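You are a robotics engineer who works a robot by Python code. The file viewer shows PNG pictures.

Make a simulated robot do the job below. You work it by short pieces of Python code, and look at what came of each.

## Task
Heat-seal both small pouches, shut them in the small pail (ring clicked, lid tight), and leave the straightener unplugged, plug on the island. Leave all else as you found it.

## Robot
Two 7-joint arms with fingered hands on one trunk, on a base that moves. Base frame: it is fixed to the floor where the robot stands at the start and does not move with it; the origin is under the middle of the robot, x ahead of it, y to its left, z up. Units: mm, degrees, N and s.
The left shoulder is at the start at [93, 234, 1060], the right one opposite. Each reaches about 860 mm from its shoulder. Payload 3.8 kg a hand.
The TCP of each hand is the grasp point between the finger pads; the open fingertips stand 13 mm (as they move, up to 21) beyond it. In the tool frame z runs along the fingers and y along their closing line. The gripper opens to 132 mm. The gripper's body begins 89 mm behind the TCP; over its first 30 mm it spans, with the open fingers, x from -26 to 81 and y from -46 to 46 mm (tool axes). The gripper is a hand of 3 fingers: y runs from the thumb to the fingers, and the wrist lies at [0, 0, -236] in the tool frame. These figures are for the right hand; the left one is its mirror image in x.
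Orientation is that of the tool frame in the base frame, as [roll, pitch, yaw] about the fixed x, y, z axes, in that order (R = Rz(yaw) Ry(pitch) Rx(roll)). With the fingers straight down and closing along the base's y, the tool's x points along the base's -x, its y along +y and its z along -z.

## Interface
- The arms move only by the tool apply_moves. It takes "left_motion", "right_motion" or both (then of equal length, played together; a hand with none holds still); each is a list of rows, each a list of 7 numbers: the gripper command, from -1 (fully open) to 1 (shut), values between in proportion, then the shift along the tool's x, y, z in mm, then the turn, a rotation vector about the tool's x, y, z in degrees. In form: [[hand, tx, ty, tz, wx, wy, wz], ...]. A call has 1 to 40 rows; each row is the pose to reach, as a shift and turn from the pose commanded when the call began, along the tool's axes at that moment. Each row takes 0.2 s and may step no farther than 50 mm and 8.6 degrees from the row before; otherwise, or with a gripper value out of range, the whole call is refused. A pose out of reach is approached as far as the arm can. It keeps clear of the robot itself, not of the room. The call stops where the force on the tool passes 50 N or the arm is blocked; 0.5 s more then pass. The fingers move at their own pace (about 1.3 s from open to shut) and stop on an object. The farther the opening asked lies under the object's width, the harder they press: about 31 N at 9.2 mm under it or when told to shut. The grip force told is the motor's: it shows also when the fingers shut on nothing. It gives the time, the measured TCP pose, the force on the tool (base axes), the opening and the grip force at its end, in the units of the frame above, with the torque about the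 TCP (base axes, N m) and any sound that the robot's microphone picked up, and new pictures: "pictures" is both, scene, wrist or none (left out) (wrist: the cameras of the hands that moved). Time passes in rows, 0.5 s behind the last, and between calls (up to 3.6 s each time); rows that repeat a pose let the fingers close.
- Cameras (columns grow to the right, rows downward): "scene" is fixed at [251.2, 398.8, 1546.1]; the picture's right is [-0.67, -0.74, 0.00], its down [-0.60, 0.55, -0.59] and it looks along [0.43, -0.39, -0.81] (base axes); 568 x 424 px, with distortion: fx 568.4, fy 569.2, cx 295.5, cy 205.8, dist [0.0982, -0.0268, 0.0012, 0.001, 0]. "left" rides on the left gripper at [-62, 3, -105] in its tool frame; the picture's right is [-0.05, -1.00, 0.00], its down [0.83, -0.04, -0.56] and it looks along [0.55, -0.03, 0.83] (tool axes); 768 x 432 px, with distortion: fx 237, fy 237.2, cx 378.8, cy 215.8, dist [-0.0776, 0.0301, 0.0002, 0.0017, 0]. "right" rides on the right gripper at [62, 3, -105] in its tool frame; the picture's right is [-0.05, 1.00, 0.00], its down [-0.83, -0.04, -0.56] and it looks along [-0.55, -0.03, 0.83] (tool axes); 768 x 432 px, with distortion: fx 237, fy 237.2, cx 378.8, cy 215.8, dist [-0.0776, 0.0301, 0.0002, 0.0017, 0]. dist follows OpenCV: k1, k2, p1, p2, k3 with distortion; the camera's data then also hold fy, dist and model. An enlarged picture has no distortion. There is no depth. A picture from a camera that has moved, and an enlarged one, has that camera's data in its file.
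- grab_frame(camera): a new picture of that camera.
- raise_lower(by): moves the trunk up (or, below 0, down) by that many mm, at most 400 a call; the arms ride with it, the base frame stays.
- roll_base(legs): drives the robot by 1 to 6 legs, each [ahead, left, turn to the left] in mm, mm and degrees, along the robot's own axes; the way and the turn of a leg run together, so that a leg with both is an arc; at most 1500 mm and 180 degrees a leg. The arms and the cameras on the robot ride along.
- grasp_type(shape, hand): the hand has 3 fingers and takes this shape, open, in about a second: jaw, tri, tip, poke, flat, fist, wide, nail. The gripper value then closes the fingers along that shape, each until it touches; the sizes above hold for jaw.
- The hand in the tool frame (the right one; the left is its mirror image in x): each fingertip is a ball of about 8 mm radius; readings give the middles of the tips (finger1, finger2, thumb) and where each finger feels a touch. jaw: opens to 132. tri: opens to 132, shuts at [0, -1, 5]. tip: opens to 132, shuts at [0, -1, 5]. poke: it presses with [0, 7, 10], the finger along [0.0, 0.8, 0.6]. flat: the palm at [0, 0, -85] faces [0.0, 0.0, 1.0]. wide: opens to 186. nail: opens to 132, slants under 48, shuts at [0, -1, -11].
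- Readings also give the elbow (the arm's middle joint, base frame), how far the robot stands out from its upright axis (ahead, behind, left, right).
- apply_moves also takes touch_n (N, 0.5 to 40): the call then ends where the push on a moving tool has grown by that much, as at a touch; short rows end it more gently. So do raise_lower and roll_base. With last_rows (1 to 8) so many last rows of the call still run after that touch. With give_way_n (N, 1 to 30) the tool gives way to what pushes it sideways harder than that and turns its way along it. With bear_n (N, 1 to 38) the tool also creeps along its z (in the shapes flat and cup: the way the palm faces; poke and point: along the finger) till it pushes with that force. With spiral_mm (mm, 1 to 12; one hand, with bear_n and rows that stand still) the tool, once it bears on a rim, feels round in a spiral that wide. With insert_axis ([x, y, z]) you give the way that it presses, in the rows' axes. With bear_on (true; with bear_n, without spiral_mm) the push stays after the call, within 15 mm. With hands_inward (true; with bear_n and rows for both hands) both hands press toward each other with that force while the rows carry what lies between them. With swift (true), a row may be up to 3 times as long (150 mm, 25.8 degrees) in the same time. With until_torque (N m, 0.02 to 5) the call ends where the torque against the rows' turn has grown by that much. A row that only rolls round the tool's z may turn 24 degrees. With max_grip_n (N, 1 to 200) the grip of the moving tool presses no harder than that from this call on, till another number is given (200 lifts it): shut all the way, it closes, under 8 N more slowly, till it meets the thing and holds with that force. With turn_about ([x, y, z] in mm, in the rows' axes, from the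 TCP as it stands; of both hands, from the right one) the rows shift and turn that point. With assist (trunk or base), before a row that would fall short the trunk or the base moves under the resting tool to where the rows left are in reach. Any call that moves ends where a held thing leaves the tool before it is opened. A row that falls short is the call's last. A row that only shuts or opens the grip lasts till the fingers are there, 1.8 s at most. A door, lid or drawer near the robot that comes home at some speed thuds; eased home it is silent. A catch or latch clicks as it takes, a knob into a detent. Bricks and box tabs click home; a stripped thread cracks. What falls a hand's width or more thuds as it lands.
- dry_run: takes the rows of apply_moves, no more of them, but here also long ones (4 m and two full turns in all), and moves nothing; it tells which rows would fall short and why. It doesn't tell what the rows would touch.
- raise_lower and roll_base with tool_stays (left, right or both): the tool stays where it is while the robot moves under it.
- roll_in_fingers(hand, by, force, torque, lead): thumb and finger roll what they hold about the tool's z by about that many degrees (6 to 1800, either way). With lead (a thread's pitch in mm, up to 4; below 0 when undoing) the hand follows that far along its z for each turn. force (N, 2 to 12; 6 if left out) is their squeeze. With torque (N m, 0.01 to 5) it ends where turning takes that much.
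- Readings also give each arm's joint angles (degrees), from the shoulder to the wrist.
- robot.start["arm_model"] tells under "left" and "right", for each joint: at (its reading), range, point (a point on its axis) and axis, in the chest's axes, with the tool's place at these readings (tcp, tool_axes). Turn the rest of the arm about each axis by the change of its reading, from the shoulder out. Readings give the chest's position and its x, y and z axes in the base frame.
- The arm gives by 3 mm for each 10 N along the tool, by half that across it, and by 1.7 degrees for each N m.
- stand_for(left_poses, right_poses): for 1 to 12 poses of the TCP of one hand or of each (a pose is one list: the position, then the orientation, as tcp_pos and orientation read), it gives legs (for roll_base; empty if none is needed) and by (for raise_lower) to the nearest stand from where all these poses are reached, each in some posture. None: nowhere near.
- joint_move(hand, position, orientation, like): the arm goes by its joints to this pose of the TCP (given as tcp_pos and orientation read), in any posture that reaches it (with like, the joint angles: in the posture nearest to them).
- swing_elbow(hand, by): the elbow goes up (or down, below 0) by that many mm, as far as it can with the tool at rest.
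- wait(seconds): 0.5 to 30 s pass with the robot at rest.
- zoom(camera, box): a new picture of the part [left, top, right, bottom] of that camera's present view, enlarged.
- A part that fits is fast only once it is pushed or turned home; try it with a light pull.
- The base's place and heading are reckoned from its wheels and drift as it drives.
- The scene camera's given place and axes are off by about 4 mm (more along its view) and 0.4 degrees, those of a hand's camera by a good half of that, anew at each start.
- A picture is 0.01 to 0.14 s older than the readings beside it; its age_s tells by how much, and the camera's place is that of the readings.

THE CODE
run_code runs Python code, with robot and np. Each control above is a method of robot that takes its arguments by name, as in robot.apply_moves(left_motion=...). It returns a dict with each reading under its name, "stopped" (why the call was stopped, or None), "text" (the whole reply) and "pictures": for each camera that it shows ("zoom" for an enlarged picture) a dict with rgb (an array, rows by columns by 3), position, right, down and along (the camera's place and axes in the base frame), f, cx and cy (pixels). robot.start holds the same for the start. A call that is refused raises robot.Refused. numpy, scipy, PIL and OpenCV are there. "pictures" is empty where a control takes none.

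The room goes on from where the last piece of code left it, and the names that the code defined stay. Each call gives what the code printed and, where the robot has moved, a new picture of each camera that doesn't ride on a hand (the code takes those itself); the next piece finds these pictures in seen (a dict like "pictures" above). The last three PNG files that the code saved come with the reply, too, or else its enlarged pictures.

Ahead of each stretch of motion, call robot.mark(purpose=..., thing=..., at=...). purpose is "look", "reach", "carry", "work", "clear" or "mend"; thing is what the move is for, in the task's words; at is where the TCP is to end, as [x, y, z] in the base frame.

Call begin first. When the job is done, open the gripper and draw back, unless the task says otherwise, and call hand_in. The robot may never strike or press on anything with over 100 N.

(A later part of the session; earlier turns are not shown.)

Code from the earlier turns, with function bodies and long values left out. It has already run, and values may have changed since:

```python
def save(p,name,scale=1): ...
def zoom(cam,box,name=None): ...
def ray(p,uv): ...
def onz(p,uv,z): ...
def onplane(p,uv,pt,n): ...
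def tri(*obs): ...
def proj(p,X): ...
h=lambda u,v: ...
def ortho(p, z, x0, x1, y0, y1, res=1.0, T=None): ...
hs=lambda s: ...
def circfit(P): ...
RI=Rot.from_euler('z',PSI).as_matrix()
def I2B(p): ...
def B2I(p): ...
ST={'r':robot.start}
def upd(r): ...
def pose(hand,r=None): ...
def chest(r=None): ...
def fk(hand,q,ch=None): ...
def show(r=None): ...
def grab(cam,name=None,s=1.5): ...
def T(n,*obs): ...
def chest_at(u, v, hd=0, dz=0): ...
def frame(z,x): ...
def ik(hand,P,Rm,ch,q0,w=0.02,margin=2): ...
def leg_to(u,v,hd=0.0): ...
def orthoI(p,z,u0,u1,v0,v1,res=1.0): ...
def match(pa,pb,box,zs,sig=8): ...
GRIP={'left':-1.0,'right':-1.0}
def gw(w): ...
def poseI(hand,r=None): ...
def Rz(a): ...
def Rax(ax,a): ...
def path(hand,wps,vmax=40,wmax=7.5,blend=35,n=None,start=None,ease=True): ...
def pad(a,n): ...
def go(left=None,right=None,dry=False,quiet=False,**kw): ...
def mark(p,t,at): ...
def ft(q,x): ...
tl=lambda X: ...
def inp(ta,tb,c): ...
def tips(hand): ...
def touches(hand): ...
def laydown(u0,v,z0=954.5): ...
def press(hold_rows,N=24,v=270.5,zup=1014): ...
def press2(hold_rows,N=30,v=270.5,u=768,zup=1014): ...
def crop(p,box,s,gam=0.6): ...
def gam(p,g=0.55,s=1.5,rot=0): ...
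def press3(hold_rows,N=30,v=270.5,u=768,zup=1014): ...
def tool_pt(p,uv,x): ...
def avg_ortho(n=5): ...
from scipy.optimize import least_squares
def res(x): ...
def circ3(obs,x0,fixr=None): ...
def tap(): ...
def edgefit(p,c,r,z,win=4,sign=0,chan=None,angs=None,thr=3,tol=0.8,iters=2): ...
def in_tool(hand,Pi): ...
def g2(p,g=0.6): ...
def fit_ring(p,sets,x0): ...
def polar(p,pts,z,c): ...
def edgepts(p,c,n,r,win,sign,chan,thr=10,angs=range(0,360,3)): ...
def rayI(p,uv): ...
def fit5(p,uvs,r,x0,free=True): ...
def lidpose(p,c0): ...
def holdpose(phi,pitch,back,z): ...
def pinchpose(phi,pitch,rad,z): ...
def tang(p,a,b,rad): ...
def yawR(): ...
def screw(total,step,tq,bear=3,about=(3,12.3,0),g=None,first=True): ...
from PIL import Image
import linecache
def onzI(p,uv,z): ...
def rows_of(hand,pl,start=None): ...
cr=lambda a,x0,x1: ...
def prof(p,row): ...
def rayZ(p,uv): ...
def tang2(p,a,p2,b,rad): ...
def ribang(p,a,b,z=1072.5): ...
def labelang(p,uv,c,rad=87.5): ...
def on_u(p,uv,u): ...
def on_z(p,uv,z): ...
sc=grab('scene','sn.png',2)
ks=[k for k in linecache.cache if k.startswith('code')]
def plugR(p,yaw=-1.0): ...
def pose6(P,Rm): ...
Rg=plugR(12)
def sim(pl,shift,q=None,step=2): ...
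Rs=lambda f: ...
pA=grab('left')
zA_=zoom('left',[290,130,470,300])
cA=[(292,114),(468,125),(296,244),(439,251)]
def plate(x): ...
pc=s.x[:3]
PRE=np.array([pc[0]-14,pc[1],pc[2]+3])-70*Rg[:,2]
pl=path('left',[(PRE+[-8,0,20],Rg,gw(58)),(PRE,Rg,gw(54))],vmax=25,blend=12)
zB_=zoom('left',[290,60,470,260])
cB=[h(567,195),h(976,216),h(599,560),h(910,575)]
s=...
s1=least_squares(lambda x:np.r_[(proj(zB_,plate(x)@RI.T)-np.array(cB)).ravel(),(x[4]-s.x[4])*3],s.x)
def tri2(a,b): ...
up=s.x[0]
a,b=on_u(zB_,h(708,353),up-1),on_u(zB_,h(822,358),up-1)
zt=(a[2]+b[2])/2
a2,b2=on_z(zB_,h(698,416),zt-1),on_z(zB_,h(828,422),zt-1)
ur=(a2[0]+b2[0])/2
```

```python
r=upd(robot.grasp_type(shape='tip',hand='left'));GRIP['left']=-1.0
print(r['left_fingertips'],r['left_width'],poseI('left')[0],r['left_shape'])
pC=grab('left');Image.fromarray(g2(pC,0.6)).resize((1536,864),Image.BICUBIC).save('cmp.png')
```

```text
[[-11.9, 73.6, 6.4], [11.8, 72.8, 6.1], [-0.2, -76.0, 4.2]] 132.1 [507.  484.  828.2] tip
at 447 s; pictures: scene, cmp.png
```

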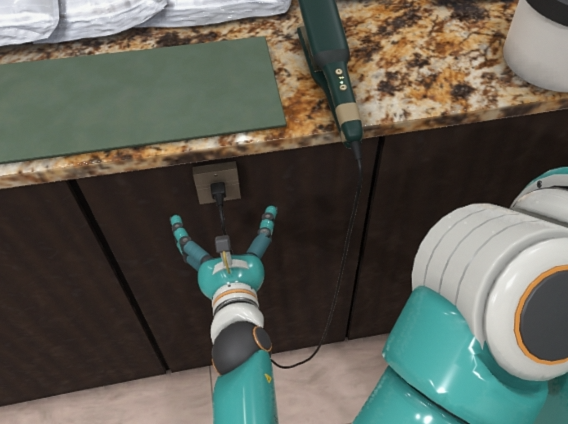

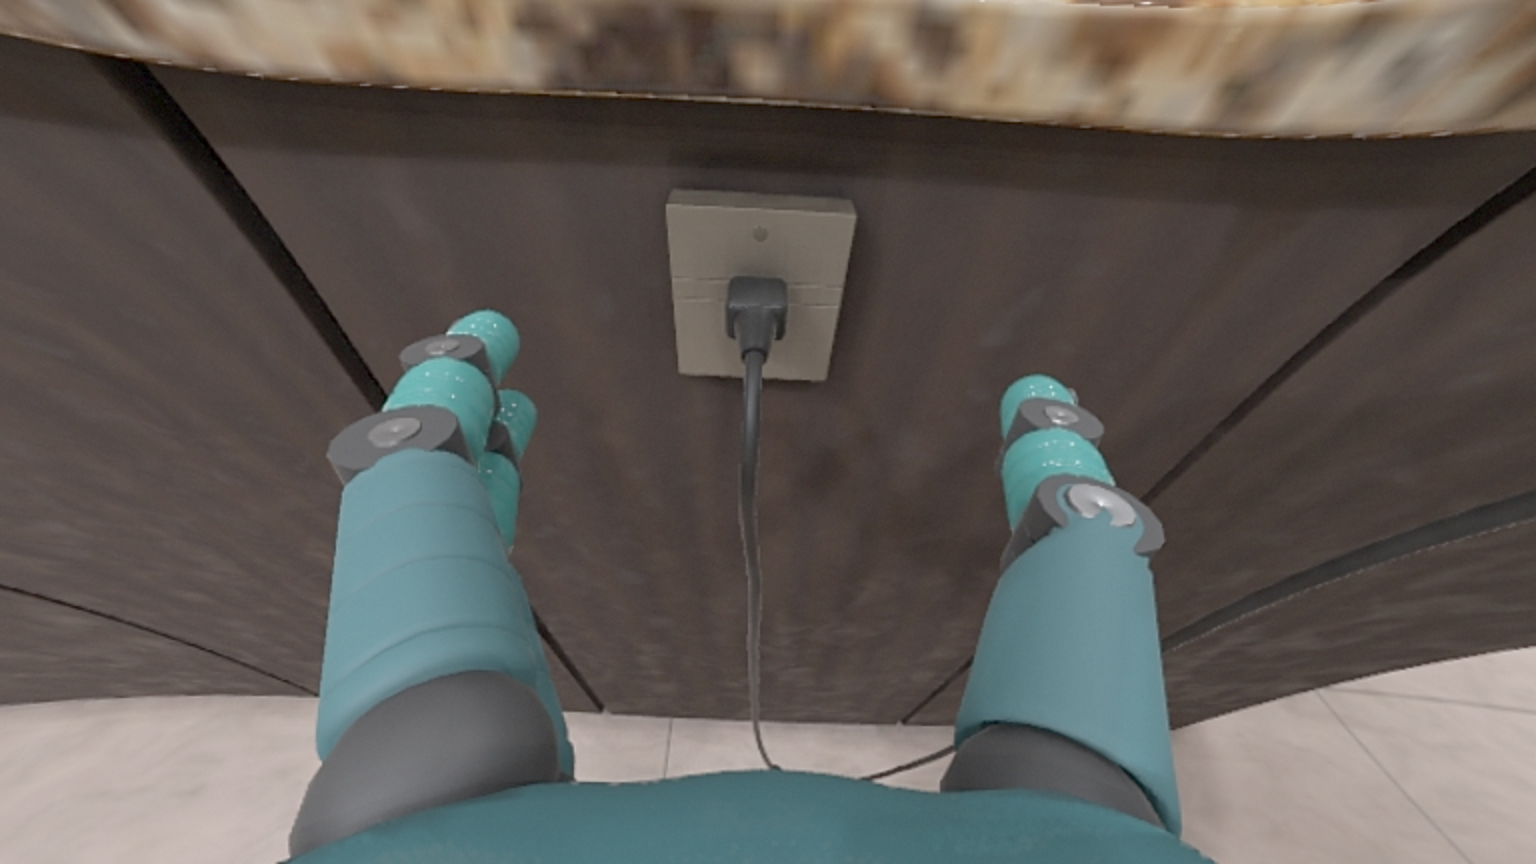

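```python
Rg=plugR(6,-0.9);PG=np.array([576,482.4,811.3])
mark('reach','straightener plug',PG)
pl=path('left',[(PG-[30,0,-2],Rg,gw(48)),(PG-[8,0,0],Rg,gw(42))],vmax=14,blend=10)
r=go(left=pl+[(PG+[3,0,0],Rg,gw(42))],dry=True)
r=go(left=pl,quiet=True);Pl,Rl=poseI('left');print(Pl,r['left_width'],B2I(r['left_contact_force']),r['stopped'])
err=(PG-[8,0,0])-Pl;print(err)
r=go(left=[(PG+[d,0,0],Rg,gw(42)) for d in (-5.5,-3,-1,1,3)],touch_n=3)
print(tips('left').round(1),touches('left'))
zC_=zoom('left',[290,120,470,260]);Image.fromarray(g2(zC_,0.5)).resize((1536,870),Image.BICUBIC).save('cmp.png')
```

```text
8 rows; DRY: every row is in reach
left fingertips at the last pose, as now bent (base frame): [[790.0, 174.0, 823.0], [788.0, 175.0, 799.0], [708.0, 49.0, 811.0]]
[567.9 483.3 812. ] 46.9 [-0.1  0.2  0.4] None
[ 0.1 -0.9 -0.7]
t 450.5 stopped: stopped in row 5 (left hand): the force on the tool changed by as much as was asked; the commanded pose now lies on the row's line, as far along as the tool got
left I [578.  482.8 810.2] x [-0.11, 0.0, -0.99] y [0.01, 1.0, 0.0] z [0.99, -0.01, -0.11] F [-0.4  0.6  0.5] T [0.01, 0.01, 0.06] w 41.9 g 0.1 q [-18.2, 43.1, -6.2, 103.0, -111.2, -15.9, -118.5] elb [ 70.4 507.  958. ]
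right I [ 519.7  -89.2 1148.9] x [-0.71, -0.7, -0.01] y [-0.7, 0.71, 0.0] z [0.0, 0.0, -1.0] F [ 0.   0.1 -0.2] T [0.01, 0.01, -0.01] w 59.8 g 0.0 q [105.8, 62.8, -59.7, 113.5, 115.6, -102.9, -55.7] elb [ 439.6 -365.7 1304.2]
base [162.3  50.8] -0.2 trunk [-478.0, 4.0]
   left_touch : [[-16.2, 29.3, 13.2], None, None]
   left joints allow a turn about the tool's z of : [90.0, -290.0]
   stopped in row 5 (left hand) : the force on the tool changed by as much as was asked; the commanded pose now lies on the row's line, as far along as the tool got
[[584.3 510.9 821.5]
 [581.7 510.2 797.6]
 [581.5 453.2 809.3]] [[593.2, 511.9, 824.9], None, None]
at 451 s; pictures: scene, cmp.png
```

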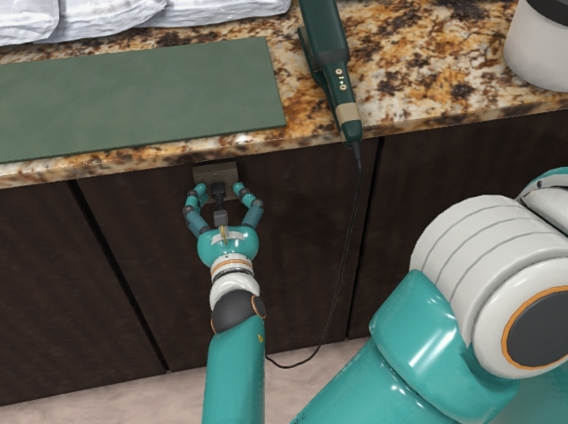

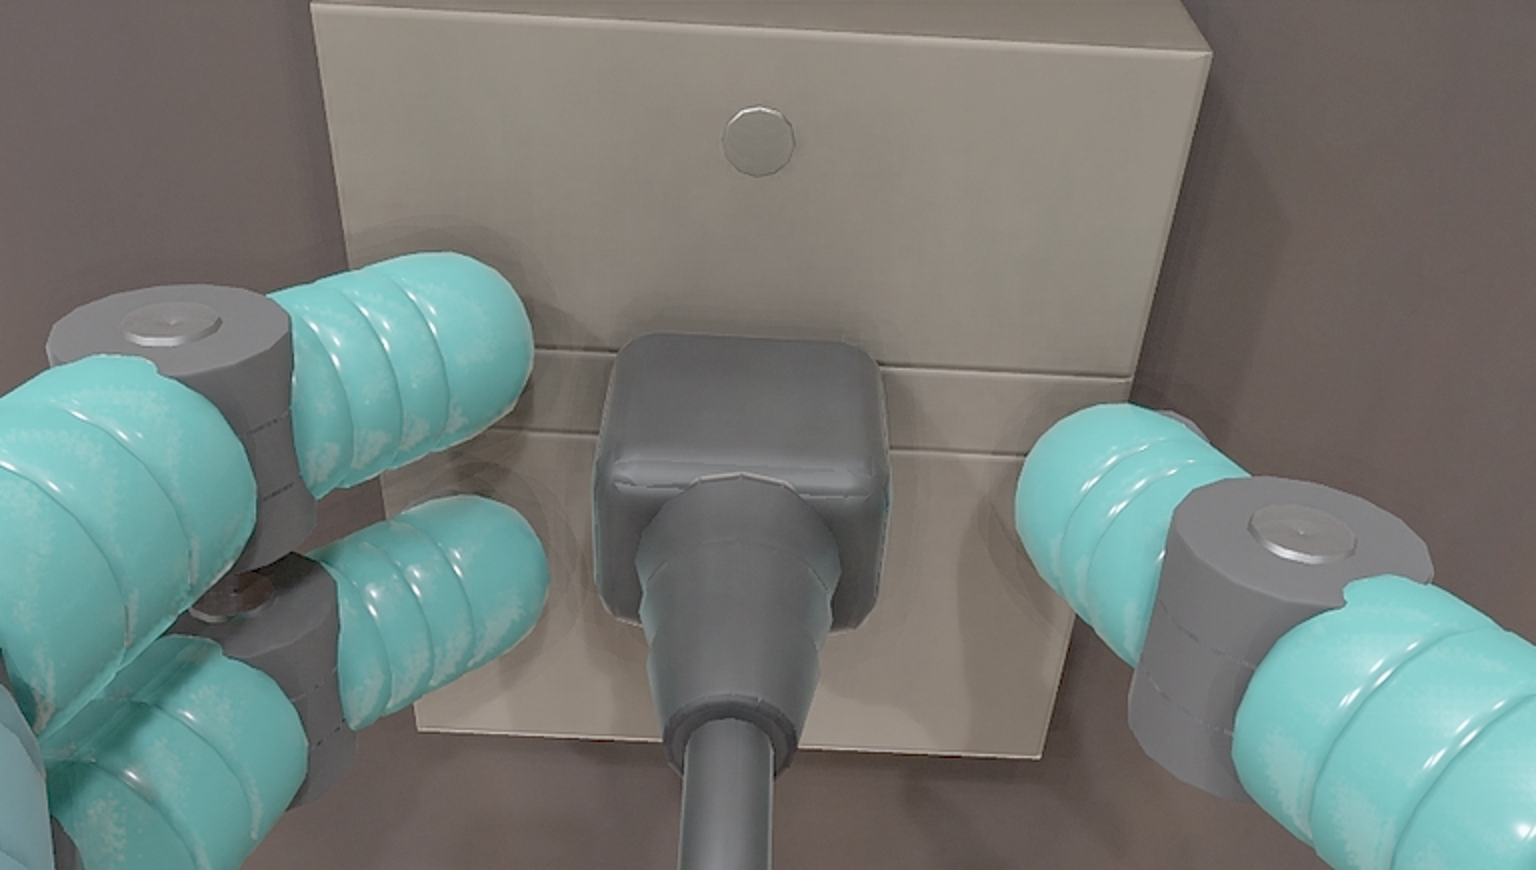

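```python
a,b=on_u(zC_,h(625,340),591.5),on_u(zC_,h(872,349),591.5);zt=(a[2]+b[2])/2
a2,b2=on_z(zC_,h(596,490),zt-2),on_z(zC_,h(890,497),zt-2);ur=(a2[0]+b2[0])/2
a3,b3=on_u(zC_,h(615,622),ur),on_u(zC_,h(860,628),ur)
print(a.round(1),b.round(1),a2.round(1),b2.round(1),a3.round(1),b3.round(1))
vc=(a2[1]+b2[1])/2;zc=(zt+(a3[2]+b3[2])/2)/2;print(vc,zc)
Pl,Rl=poseI('left');PG=np.array([Pl[0]-0.8,np.clip(vc,481,485),np.clip(zc-0.5,809,812.5)])
r=go(left=[(PG,Rl,gw(36)),(PG,Rl,1.0)],max_grip_n=24)
print(r['left_fingertips'])
zC2_=zoom('left',[290,120,470,260]);Image.fromarray(g2(zC2_,0.5)).save('cmp.png')
```

```text
[591.5 494.1 819.1] [591.5 472.4 819.3] [571.6 495.  817.2] [572.2 472.  817.2] [571.9 493.7 803.4] [571.9 473.1 803.7]
483.48247792504975 811.3661563314237
t 451.8 stopped: None
left I [575.5 483.2 812.1] x [-0.11, 0.0, -0.99] y [0.01, 1.0, 0.0] z [0.99, -0.01, -0.11] F [-0.4  2.3  0.3] T [-0.0, -0.04, 0.03] w 25.2 g 24.0 q [-18.4, 43.2, -6.1, 103.2, -111.1, -15.9, -118.5] elb [ 66.8 509.5 958.9]
right I [ 519.6  -89.1 1148.9] x [-0.71, -0.7, -0.01] y [-0.7, 0.71, 0.0] z [0.0, 0.0, -1.0] F [-0.8 -0.2 -0.8] T [0.01, -0.01, 0.0] w 59.8 g 0.0 q [105.8, 62.8, -59.7, 113.5, 115.6, -102.9, -55.7] elb [ 440.  -367.4 1304.7]
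base [162.2  50.9] -0.2 trunk [-478.0, 4.0]
   left_touch : [[-8.6, 14.1, 3.7], [8.5, 13.7, 4.0], [0.0, -9.4, 1.4]]
   left joints allow a turn about the tool's z of : [90.0, -290.0]
[[-11.7, 18.7, 4.4], [11.3, 19.1, 3.7], [-0.2, -15.8, 2.3]]
at 452 s; pictures: scene, cmp.png
```

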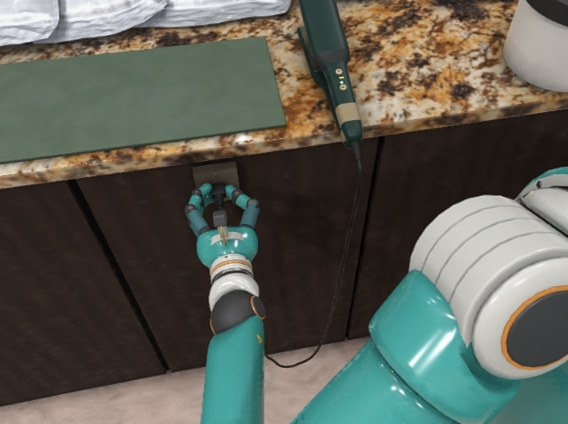

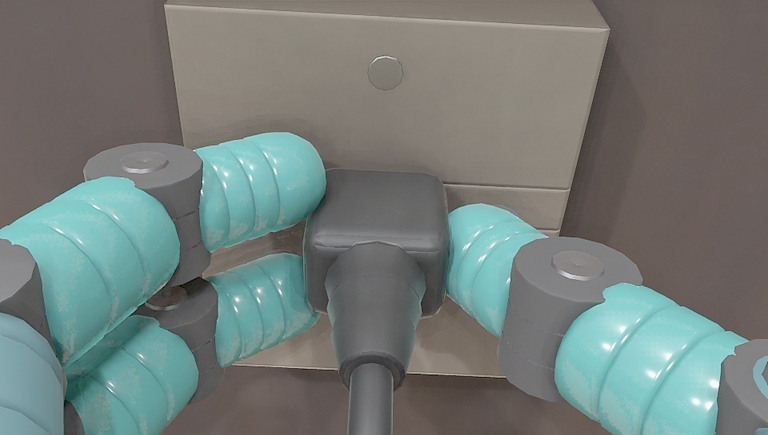

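```python
Pl,Rl=poseI('left');out=-np.array([np.cos(np.radians(-0.9)),np.sin(np.radians(-0.9)),0])
mark('work','straightener plug, pull it out',Pl+40*out)
r=go(left=[(Pl+out*d+[0,0.3,0],Rl,1.0) for d in (2,5,9,14,20,27,34,40)])
print(r['left_fingertips'])
zC3_=zoom('left',[290,120,470,260]);Image.fromarray(g2(zC3_,0.5)).save('cmp.png')
```

```text
t 453.9 stopped: None
left I [535.9 483.9 812.8] x [-0.1, 0.0, -0.99] y [0.01, 1.0, 0.0] z [0.99, -0.01, -0.1] F [-0.6 -0.2  0.6] T [-0.0, -0.04, -0.03] w 22.3 g 24.6 q [-24.8, 45.7, -7.1, 106.4, -113.1, -20.8, -115.7] elb [ 39.5 517.  981.5]
right I [ 519.9  -89.2 1148.8] x [-0.71, -0.7, -0.01] y [-0.7, 0.71, 0.0] z [0.0, 0.0, -1.0] F [0.8 0.5 0. ] T [0.0, -0.02, -0.02] w 59.8 g 0.1 q [105.8, 62.8, -59.7, 113.5, 115.6, -102.9, -55.7] elb [ 438.5 -370.2 1304.7]
base [162.2  50.7] -0.2 trunk [-478.0, 4.0]
   left_touch : [[-9.7, 14.1, 5.1], [8.1, 13.5, 4.1], [-0.1, -10.5, 2.8]]
   left joints allow a turn about the tool's z of : [90.0, -290.0]
   heard : pop
[[-11.7, 18.7, 4.4], [12.2, 18.9, 5.1], [0.3, -16.1, 2.6]]
at 454 s; pictures: scene, cmp.png
```

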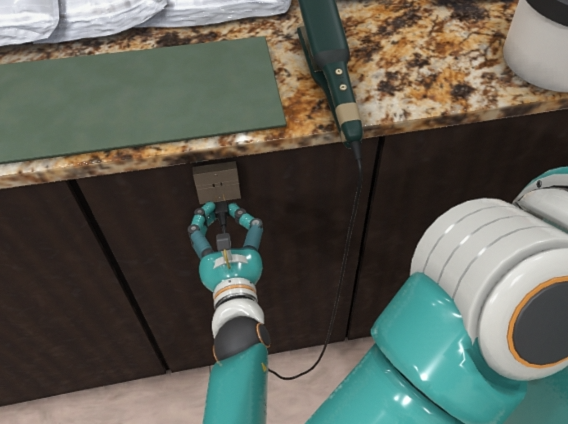

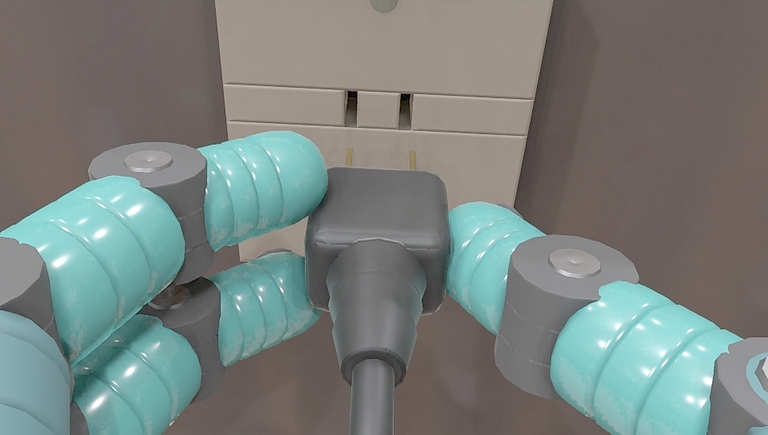

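```python
print('edge by hand camera',[B2I(onz(pA,uv,909.7)) for uv in [(300,114),(400,120)]],'mat back',[B2I(onz(pA,uv,918.2)) for uv in [(330,36),(400,42)]])
Pl,Rl=poseI('left');Rp=plugR(24,-1)
HV=np.array([800,484,968.])
pl=path('left',[(Pl+[-16,0,45],plugR(9),1.0),((528,486,975),plugR(18),1.0),((660,485,985),plugR(22),1.0),(HV,Rp,1.0)],vmax=32,wmax=6,blend=45)
q=sim(pl,[0,0,0],step=3)
r=go(left=pl+[(np.array([828,484,932.]),Rp,1.0)],dry=True)
if 'every row is in reach' in r['text']:
    mark('carry','straightener plug, onto the island',[828,484,934])
    r=go(left=pl)
    pD=grab('left');zD=zoom('left',[260,60,500,260]);Image.fromarray(np.vstack([g2(pD,0.7),g2(zD,0.7)])).save('cmp.png')
```

```text
edge by hand camera [array([583.6, 549.7, 909.7]), array([583.4, 472.7, 909.7])] mat back [array([826.9, 554.8, 918.2]), array([827.5, 451. , 918.2])]
[532. 484. 824.] [ 1.  -0.  -0.1] [ -27.   45.   -4.  110. -111.  -18. -118.] 0.0 elbow [ 31. 513. 986.] wrist [297. 487. 852.]
[523. 485. 907.] [ 1.  -0.  -0.2] [ -38.   67.    1.  128.  -61.  -26. -150.] 0.0 elbow [  44.  581. 1099.] wrist [293. 489. 960.]
[554. 486. 974.] [ 0.9 -0.  -0.3] [ -50.   88.   20.  134.  -34.  -32. -153.] 0.0 elbow [ 105.  608. 1208.] wrist [ 330.  490. 1050.]
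[643. 485. 983.] [ 0.9 -0.  -0.4] [ -11.   99.  -10.  125.  -15.  -31. -159.] 0.0 elbow [ 193.  612. 1217.] wrist [ 423.  489. 1070.]
[733. 484. 976.] [ 0.9 -0.  -0.4] [  42.   93.  -57.  111.   -2.  -28. -170.] 0.0 elbow [ 270.  602. 1196.] wrist [ 516.  488. 1069.]
[800. 484. 968.] [ 0.9 -0.  -0.4] [  64.   85.  -78.   97.    2.  -23. -170.] 0.0 elbow [ 331.  580. 1194.] wrist [ 584.  488. 1064.]
17 rows; DRY: every row is in reach
left fingertips at the last pose, as now bent (base frame): [[976.0, 0.0, 940.0], [969.0, 4.0, 918.0], [952.0, -27.0, 930.0]]
t 458.5 stopped: None
left I [800.8 484.4 966.8] x [-0.4, 0.01, -0.91] y [0.02, 1.0, 0.0] z [0.91, -0.02, -0.41] F [-1.7  0.4 -0.1] T [0.03, 0.01, -0.04] w 22.9 g 24.0 q [26.9, 34.3, 13.9, 94.6, -145.2, 52.9, -93.2] elb [312.9 463.7 938.6]
right I [ 519.7  -89.2 1148.7] x [-0.71, -0.7, -0.0] y [-0.7, 0.71, 0.0] z [0.0, 0.0, -1.0] F [-0.4  0.6  0.2] T [-0.01, -0.02, -0.04] w 59.8 g 0.1 q [105.7, 62.8, -59.7, 113.5, 115.5, -102.9, -55.7] elb [ 439.3 -362.3 1305.4]
base [162.1  50.8] -0.2 trunk [-478.0, 4.0]
   left_touch : [[-8.9, 12.9, 5.7], [8.6, 14.4, 4.6], [0.4, -9.9, 2.0]]
   left joints allow a turn about the tool's z of : [160.0, -310.0]
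at 459 s; pictures: scene, cmp.png
```

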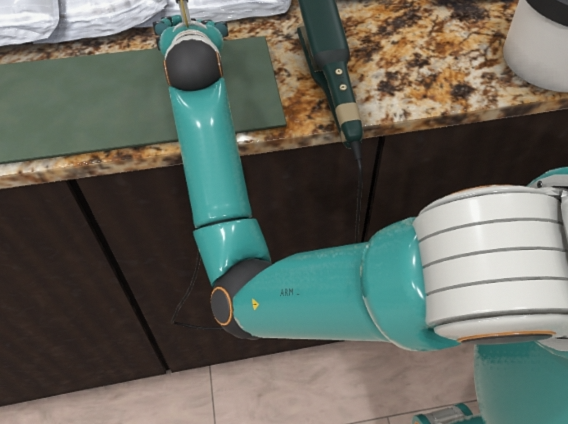

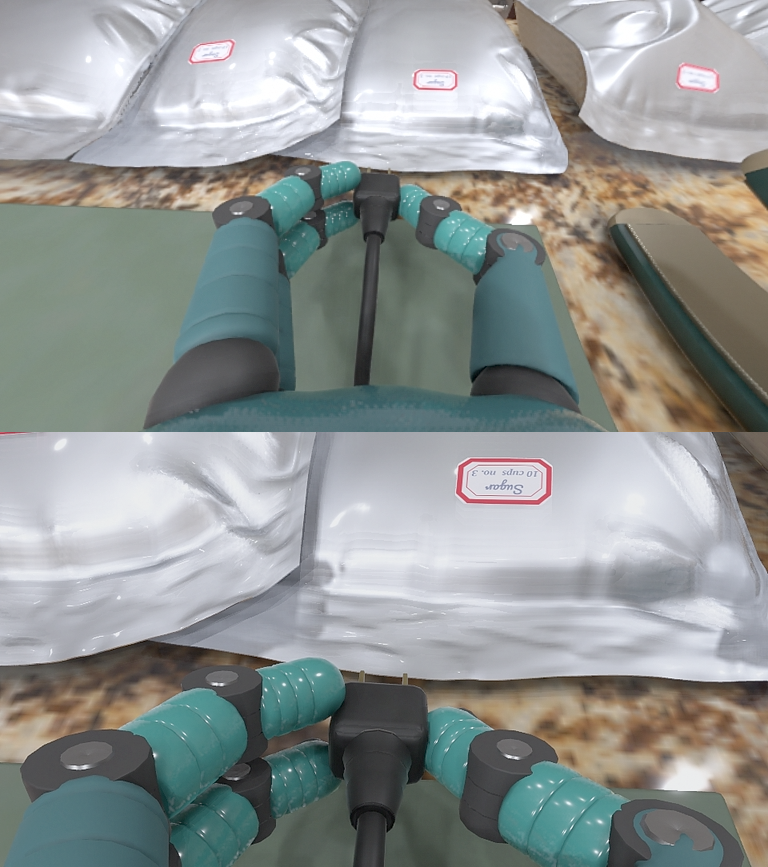

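```python
for z_ in (915,918.2): print(z_,[B2I(onz(pD,uv,z_)) for uv in [(100,206),(200,210),(535,226)]])
for z_ in (912,920,930): print('bag',z_,[B2I(onz(pD,uv,z_)) for uv in [(380,170),(560,174),(300,160)]], B2I(onz(sc,h(450,45),z_)),B2I(onz(sc,h(572,25),z_)))
T('mat corner',(pD,(537,226)),(pA,(467,51)))
T('mat corner',(pD,(537,226)),(sc,h(531,73)))
T('bag corner',(pD,(565,173)),(pA,(481,43)))
```

```text
915 [array([828.9, 695.8, 915. ]), array([827.4, 618.8, 915. ]), array([820. , 360.8, 915. ])]
918.2 [array([826.8, 691.4, 918.2]), array([825.3, 616.1, 918.2]), array([818.1, 363.5, 918.2])]
bag 912 [array([875.6, 481. , 912. ]), array([879.6, 311.1, 912. ]), array([885.3, 552.9, 912. ])] [875.8 425.4 912. ] [883. 314. 912.]
bag 920 [array([868. , 481.4, 920. ]), array([871.7, 320.5, 920. ]), array([877.2, 549.5, 920. ])] [864.9 425.9 920. ] [872. 316. 920.]
bag 930 [array([858.4, 481.9, 930. ]), array([862. , 332.1, 930. ]), array([867. , 545.4, 930. ])] [851.3 426.7 930. ] [858.2 318.5 930. ]
mat corner [821.3 352.1 914.2] [4.9 4.9]
mat corner [817.9 362.1 917.7] [0.6 0.6]
bag corner [875.3 310.  919.1] [2.5 2.5]
at 459 s; pictures: none, as the robot has not moved
```

```python
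pl=path('left',[((824,484,952),Rp,1.0),((829,484,941),Rp,1.0)],vmax=13,blend=8)
r=go(left=pl,quiet=True);print(poseI('left')[0],B2I(r['left_contact_force']),r['stopped'])
r=go(left=[(np.array([829,484,z_]),Rp,1.0) for z_ in (938.5,936,934,932,930)],touch_n=2.5)
print(tips('left').round(1))
pD2=grab('left');zD=zoom('left',[280,110,480,260]);Image.fromarray(np.vstack([g2(pD2,0.7),g2(zD,0.7)])).save('cmp.png')
```

```text
[827.7 484.8 940.3] [-1.5 -0.6  0.8] None
t 464.0 stopped: stopped in row 5 (left hand): the force on the tool changed by as much as was asked; the commanded pose now lies on the row's line, as far along as the tool got
left I [830.6 482.9 934.8] x [-0.4, 0.01, -0.91] y [0.02, 1.0, 0.0] z [0.91, -0.02, -0.41] F [ 0.4 -0.7  1.3] T [0.07, 0.03, -0.02] w 22.9 g 24.4 q [30.0, 33.2, 10.9, 84.9, -145.1, 46.1, -96.2] elb [329.8 456.7 943.5]
right I [ 519.7  -89.4 1148.6] x [-0.71, -0.7, -0.0] y [-0.7, 0.71, 0.0] z [0.0, 0.0, -1.0] F [0.2 1.  0.6] T [0.02, 0.01, -0.01] w 59.8 g 0.0 q [105.7, 62.8, -59.8, 113.5, 115.5, -102.9, -55.7] elb [ 439.  -366.5 1304.2]
base [162.3  50.8] -0.2 trunk [-478.0, 4.0]
   left_touch : [[-8.8, 13.8, 4.9], [10.3, 16.5, 3.9], [-0.5, -10.2, 0.8]]
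   left joints allow a turn about the tool's z of : [150.0, -310.0]
   stopped in row 5 (left hand) : the force on the tool changed by as much as was asked; the commanded pose now lies on the row's line, as far along as the tool got
[[840.8 501.4 943.7]
 [830.8 501.9 921.7]
 [832.5 467.4 934.4]]
at 464 s; pictures: scene, cmp.png
```

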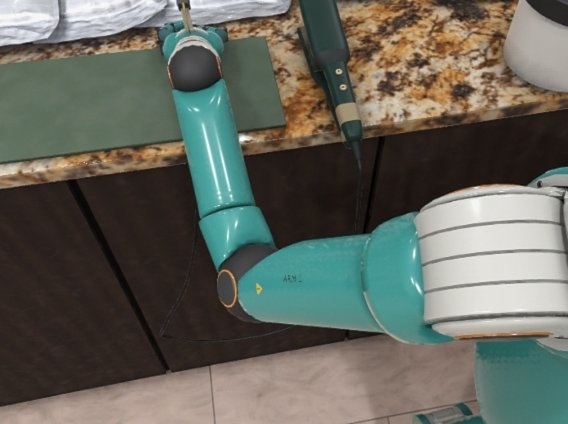

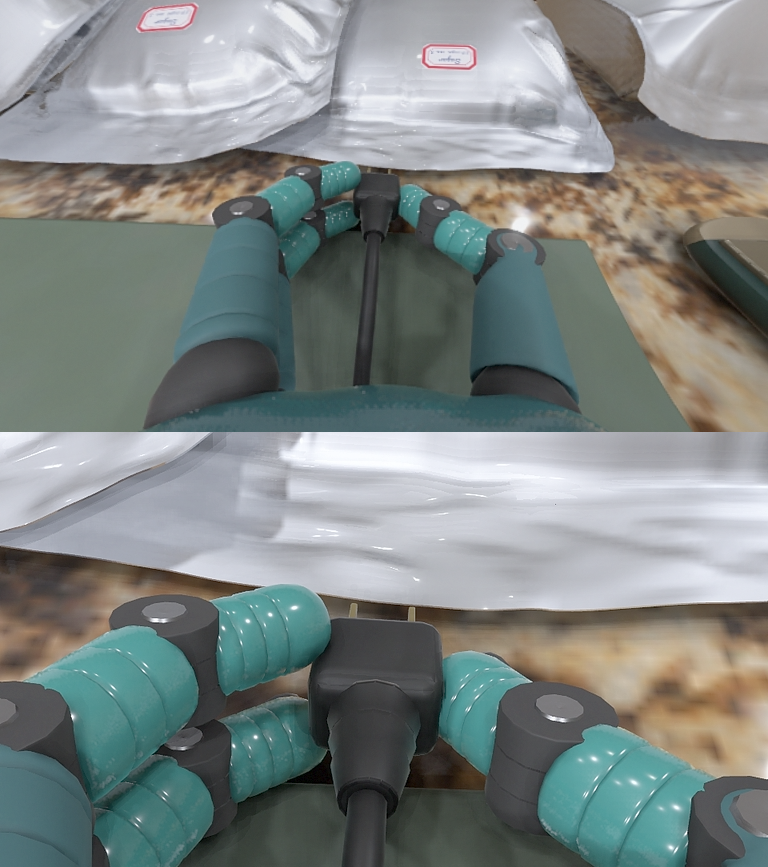

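```python
zs_=zoom('scene',[120,140,400,380]);Image.fromarray(g2(zs_,0.5)).resize((1136,848),Image.BICUBIC).save('cmp.png')
pr=grab('right','r_now.png',1.5)
```

```text
at 464 s; pictures: cmp.png, r_now.png
```

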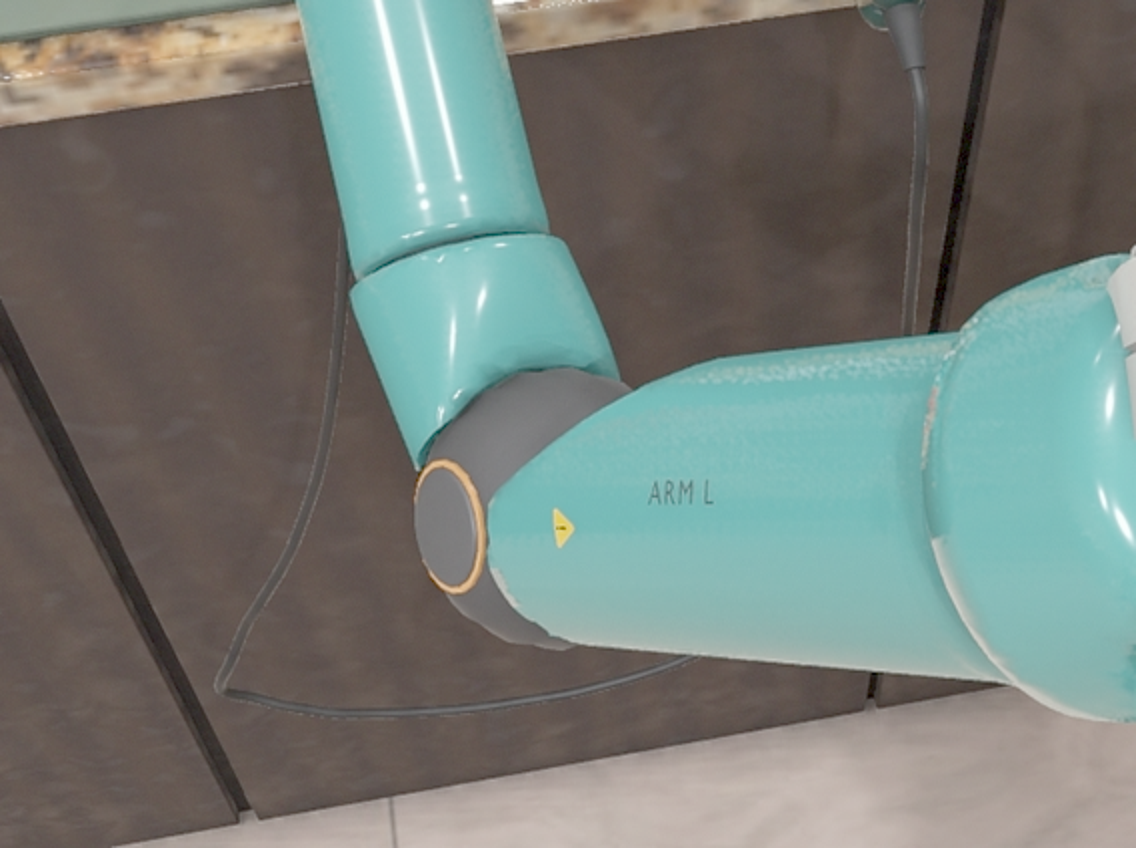

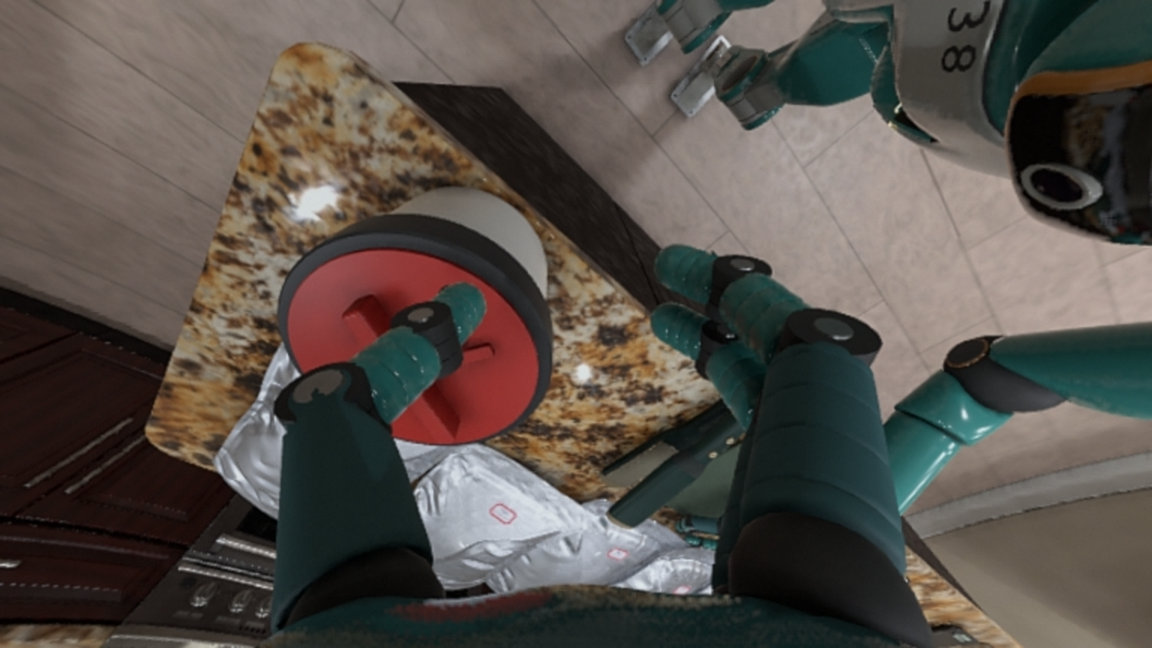

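```python
Pl,Rl=poseI('left')
mark('clear','straightener plug',[790,484,1030])
r=go(left=[(Pl+[0,0,0.5],Rl,gw(w)) for w in (34,44,52)])
pD3=grab('left');zD=zoom('left',[280,110,480,260]);Image.fromarray(np.vstack([g2(pD3,0.7),g2(zD,0.7)])).save('cmp.png')
```

```text
t 467.1 stopped: None
left I [830.5 483.4 935.1] x [-0.4, 0.01, -0.91] y [0.02, 1.0, 0.0] z [0.91, -0.02, -0.41] F [0.2 1.8 1.7] T [0.06, 0.04, 0.02] w 52.0 g 0.0 q [30.0, 33.2, 10.9, 84.9, -145.1, 46.1, -96.2] elb [329.8 456.7 943.5]
right I [ 519.7  -89.2 1148.8] x [-0.71, -0.7, -0.01] y [-0.7, 0.71, 0.0] z [0.0, 0.0, -1.0] F [1.  0.6 1. ] T [0.02, 0.0, -0.01] w 59.8 g 0.2 q [105.7, 62.8, -59.7, 113.5, 115.5, -102.9, -55.7] elb [ 440.  -367.7 1306. ]
base [162.2  50.9] -0.2 trunk [-478.0, 4.0]
   left_mean force : [-0.13, -0.28, 1.29]
   left_touch : [None, [17.7, 40.2, -0.3], None]
   right_mean force : [-0.13, -0.26, -0.01]
   left joints allow a turn about the tool's z of : [150.0, -310.0]
at 467 s; pictures: scene, cmp.png
```

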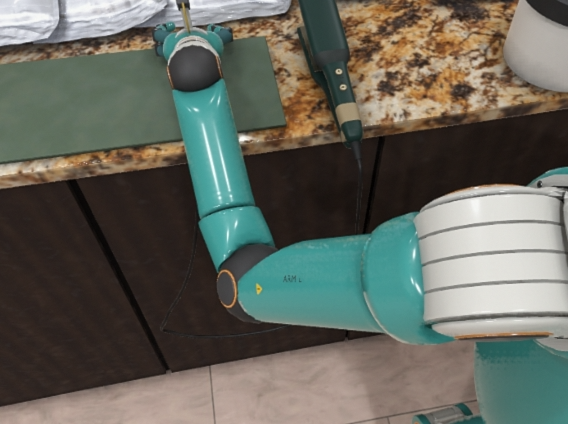

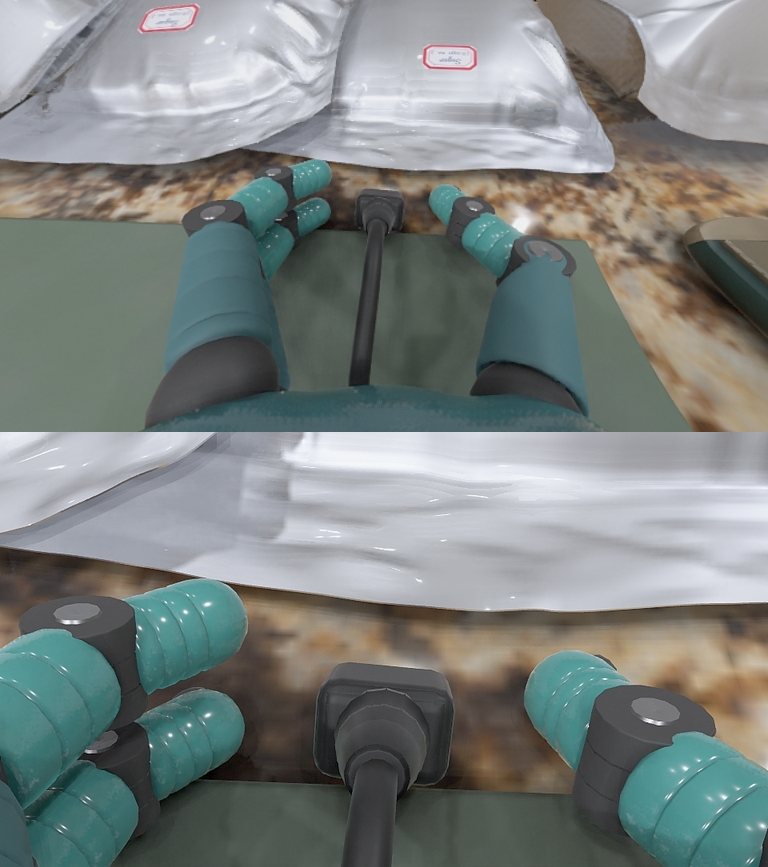

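```python
Pl,Rl=poseI('left')
pl=path('left',[(Pl+[-3,0,55],Rl,gw(64)),((740,484,1060),plugR(32),gw(80))],vmax=25,blend=20)
r=go(left=pl,dry=True)
if 'every row is in reach' in r['text']:
    r=go(left=pl)
    pD4=grab('left');zD=zoom('left',[290,120,470,260]);Image.fromarray(np.vstack([g2(pD4,0.7),g2(zD,0.7)])).save('cmp.png')
```

```text
9 rows; DRY: every row is in reach
left fingertips at the last pose, as now bent (base frame): [[910.0, 57.0, 1067.0], [901.0, 65.0, 1046.0], [867.0, 2.0, 1057.0]]
t 469.4 stopped: None
left I [ 739.6  484.  1058.7] x [-0.53, 0.0, -0.85] y [0.02, 1.0, -0.0] z [0.85, -0.02, -0.53] F [-0.4  0.5  0.2] T [0.03, -0.01, 0.01] w 78.5 g 0.0 q [29.4, 44.4, 18.1, 109.1, -139.2, 78.5, -82.4] elb [320.4 507.1 983.4]
right I [ 519.7  -89.2 1148.9] x [-0.71, -0.7, -0.01] y [-0.7, 0.71, 0.0] z [0.0, 0.0, -1.0] F [-0.8 -0.2 -0.3] T [0.02, 0.02, 0.0] w 59.8 g 0.0 q [105.7, 62.8, -59.8, 113.5, 115.5, -102.9, -55.7] elb [ 440.2 -365.2 1307.1]
base [162.2  50.7] -0.2 trunk [-478.0, 4.0]
   left joints allow a turn about the tool's z of : [130.0, -290.0]
at 469 s; pictures: scene, cmp.png
```

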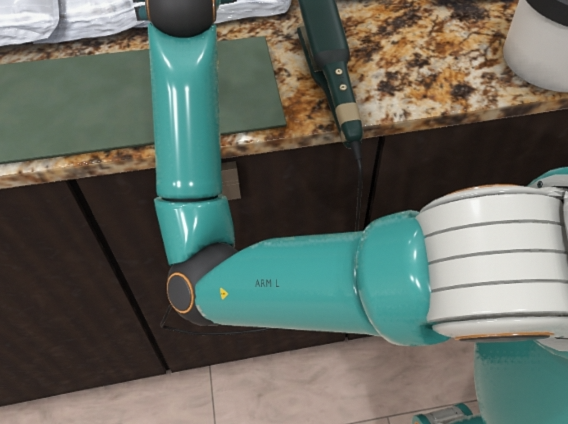

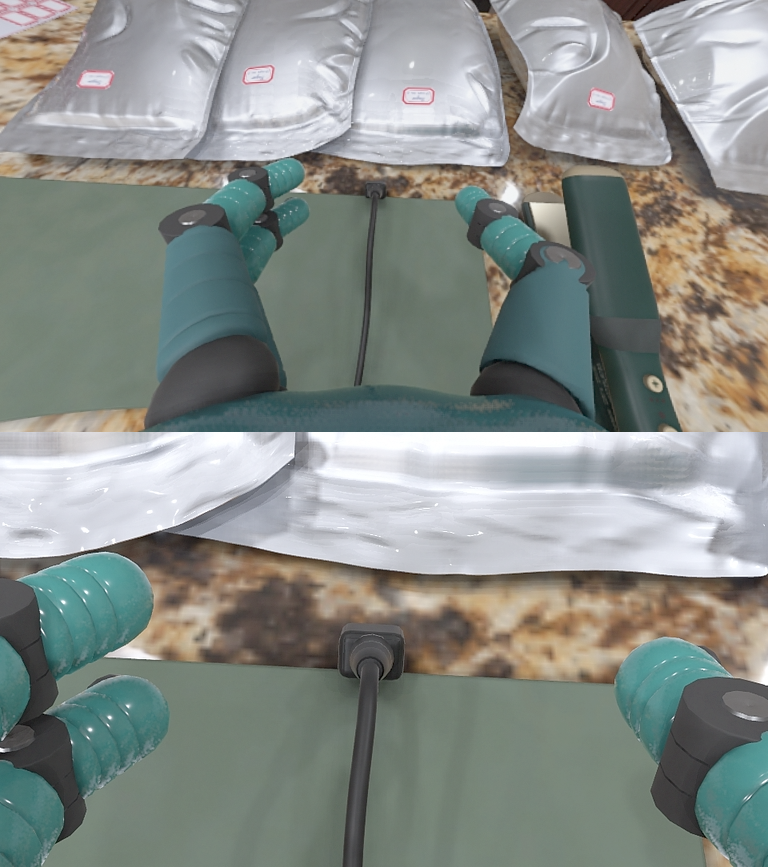

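```python
za=zoom('left',[340,160,420,220])
r=upd(robot.wait(seconds=6));print(r.get('heard'),r['stopped'])
zb=zoom('left',[340,160,420,220]);Image.fromarray(np.vstack([g2(za,0.6),g2(zb,0.6)])).save('cmp.png')
T('plug',(zb,(372,215)),(pD3,(380,212)))
zc=zoom('right',[170,100,400,310]);Image.fromarray(g2(zc,0.7)).save('zr1.png')
x,e,n=lidpose(zc,[664,-104,1067]);print(x[:3].round(1),np.degrees(x[3:]).round(2).tolist(),e,n)
zd=zoom('scene',[270,0,568,190]);save(zd,'zsp.png')
```

```text
None None
plug [807.  481.6 958.2] [0.8 0.8]
[ 661.9 -103.2 1067.6] [-0.96, 0.11] 0.1742163291773693 101
at 475 s; pictures: scene, cmp.png, zr1.png, zsp.png
```

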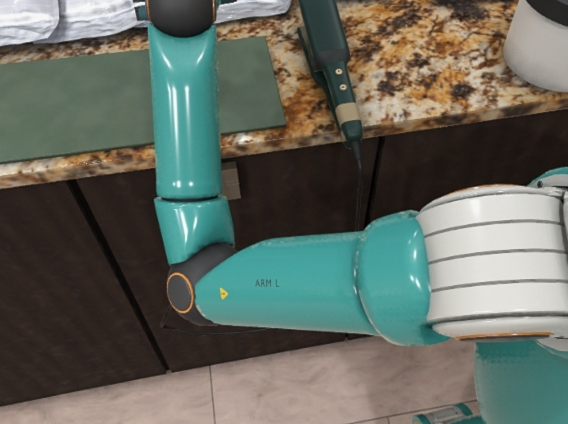

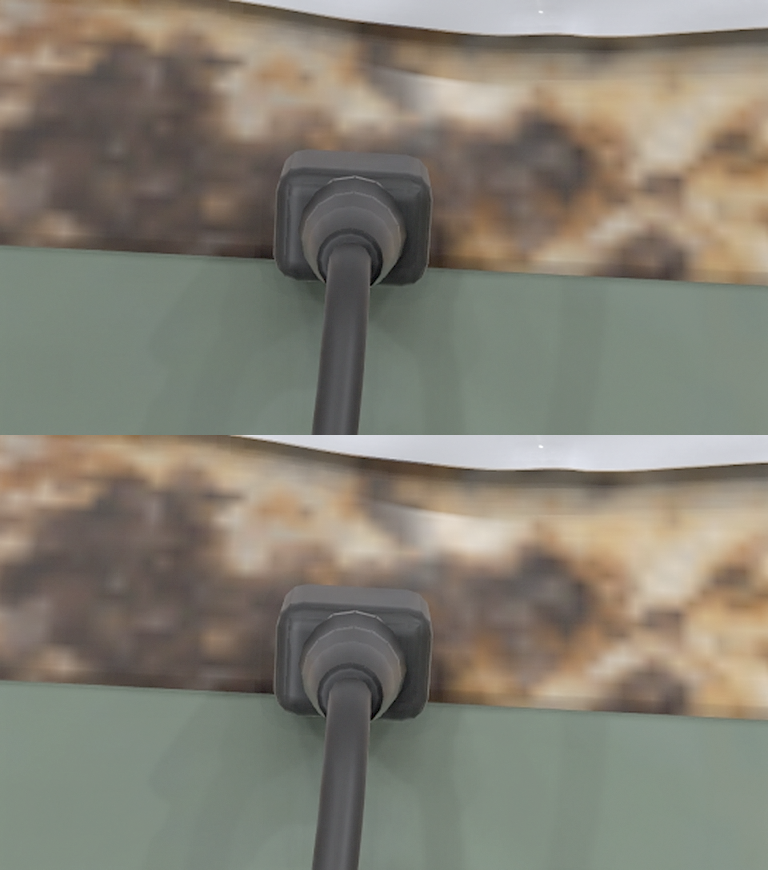

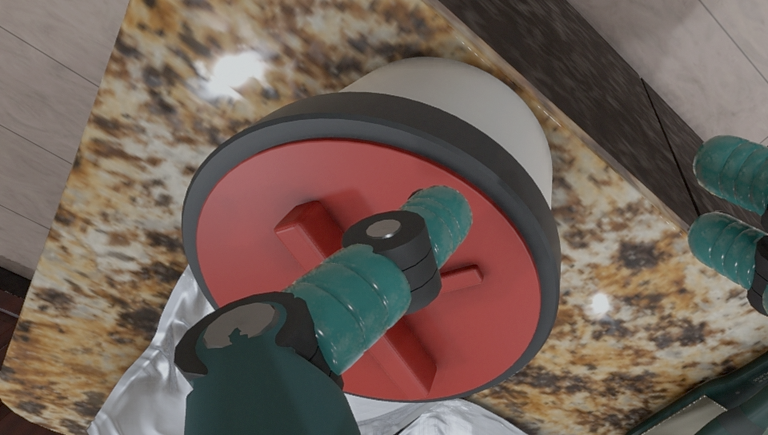

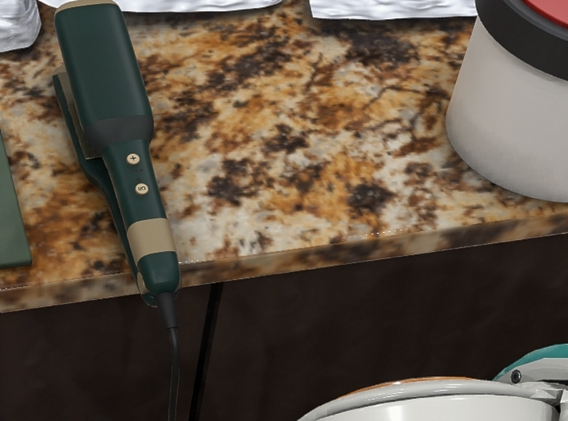

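```python
def bywidth(p,a,b,w):
    o,d1=rayZ(p,a);_,d2=rayZ(p,b);ang=np.arccos(d1@d2);D=w/2/np.tan(ang/2);d=(d1+d2)/np.linalg.norm(d1+d2)
    return (o+D*d).round(1),round(D,1),round(np.degrees(np.arcsin(-d[2])),1)
print('rear face',bywidth(zb,(275,221),(431,226),23.0))
print('rear face earlier view',bywidth(pD3,(356.5,212),(403.5,213),23.0))
print('mat edge',on_z(zb,(200,254),918).round(1),on_z(zb,(600,276),918).round(1))
for y_ in (230,260,300,340,380):
    pass
zE=zoom('left',[330,170,410,400]);Image.fromarray(g2(zE,0.6)).resize((1536,870),Image.BICUBIC).save('cmp.png')
zF=zoom('right',[420,310,520,380]);Image.fromarray(g2(zF,0.7)).save('zr1.png')
print(proj(zF,I2B(np.array([[825,483,925.]])[0])))
```

```text
rear face (array([811.3, 483.1, 947.9]), np.float64(253.4), np.float64(59.6))
rear face earlier view (array([821.9, 481.2, 935.5]), np.float64(116.0), np.float64(56.7))
mat edge [822.  507.6 918. ] [820.4 441.1 918. ]
[[311.9 234.8]]
at 475 s; pictures: cmp.png, zr1.png
```

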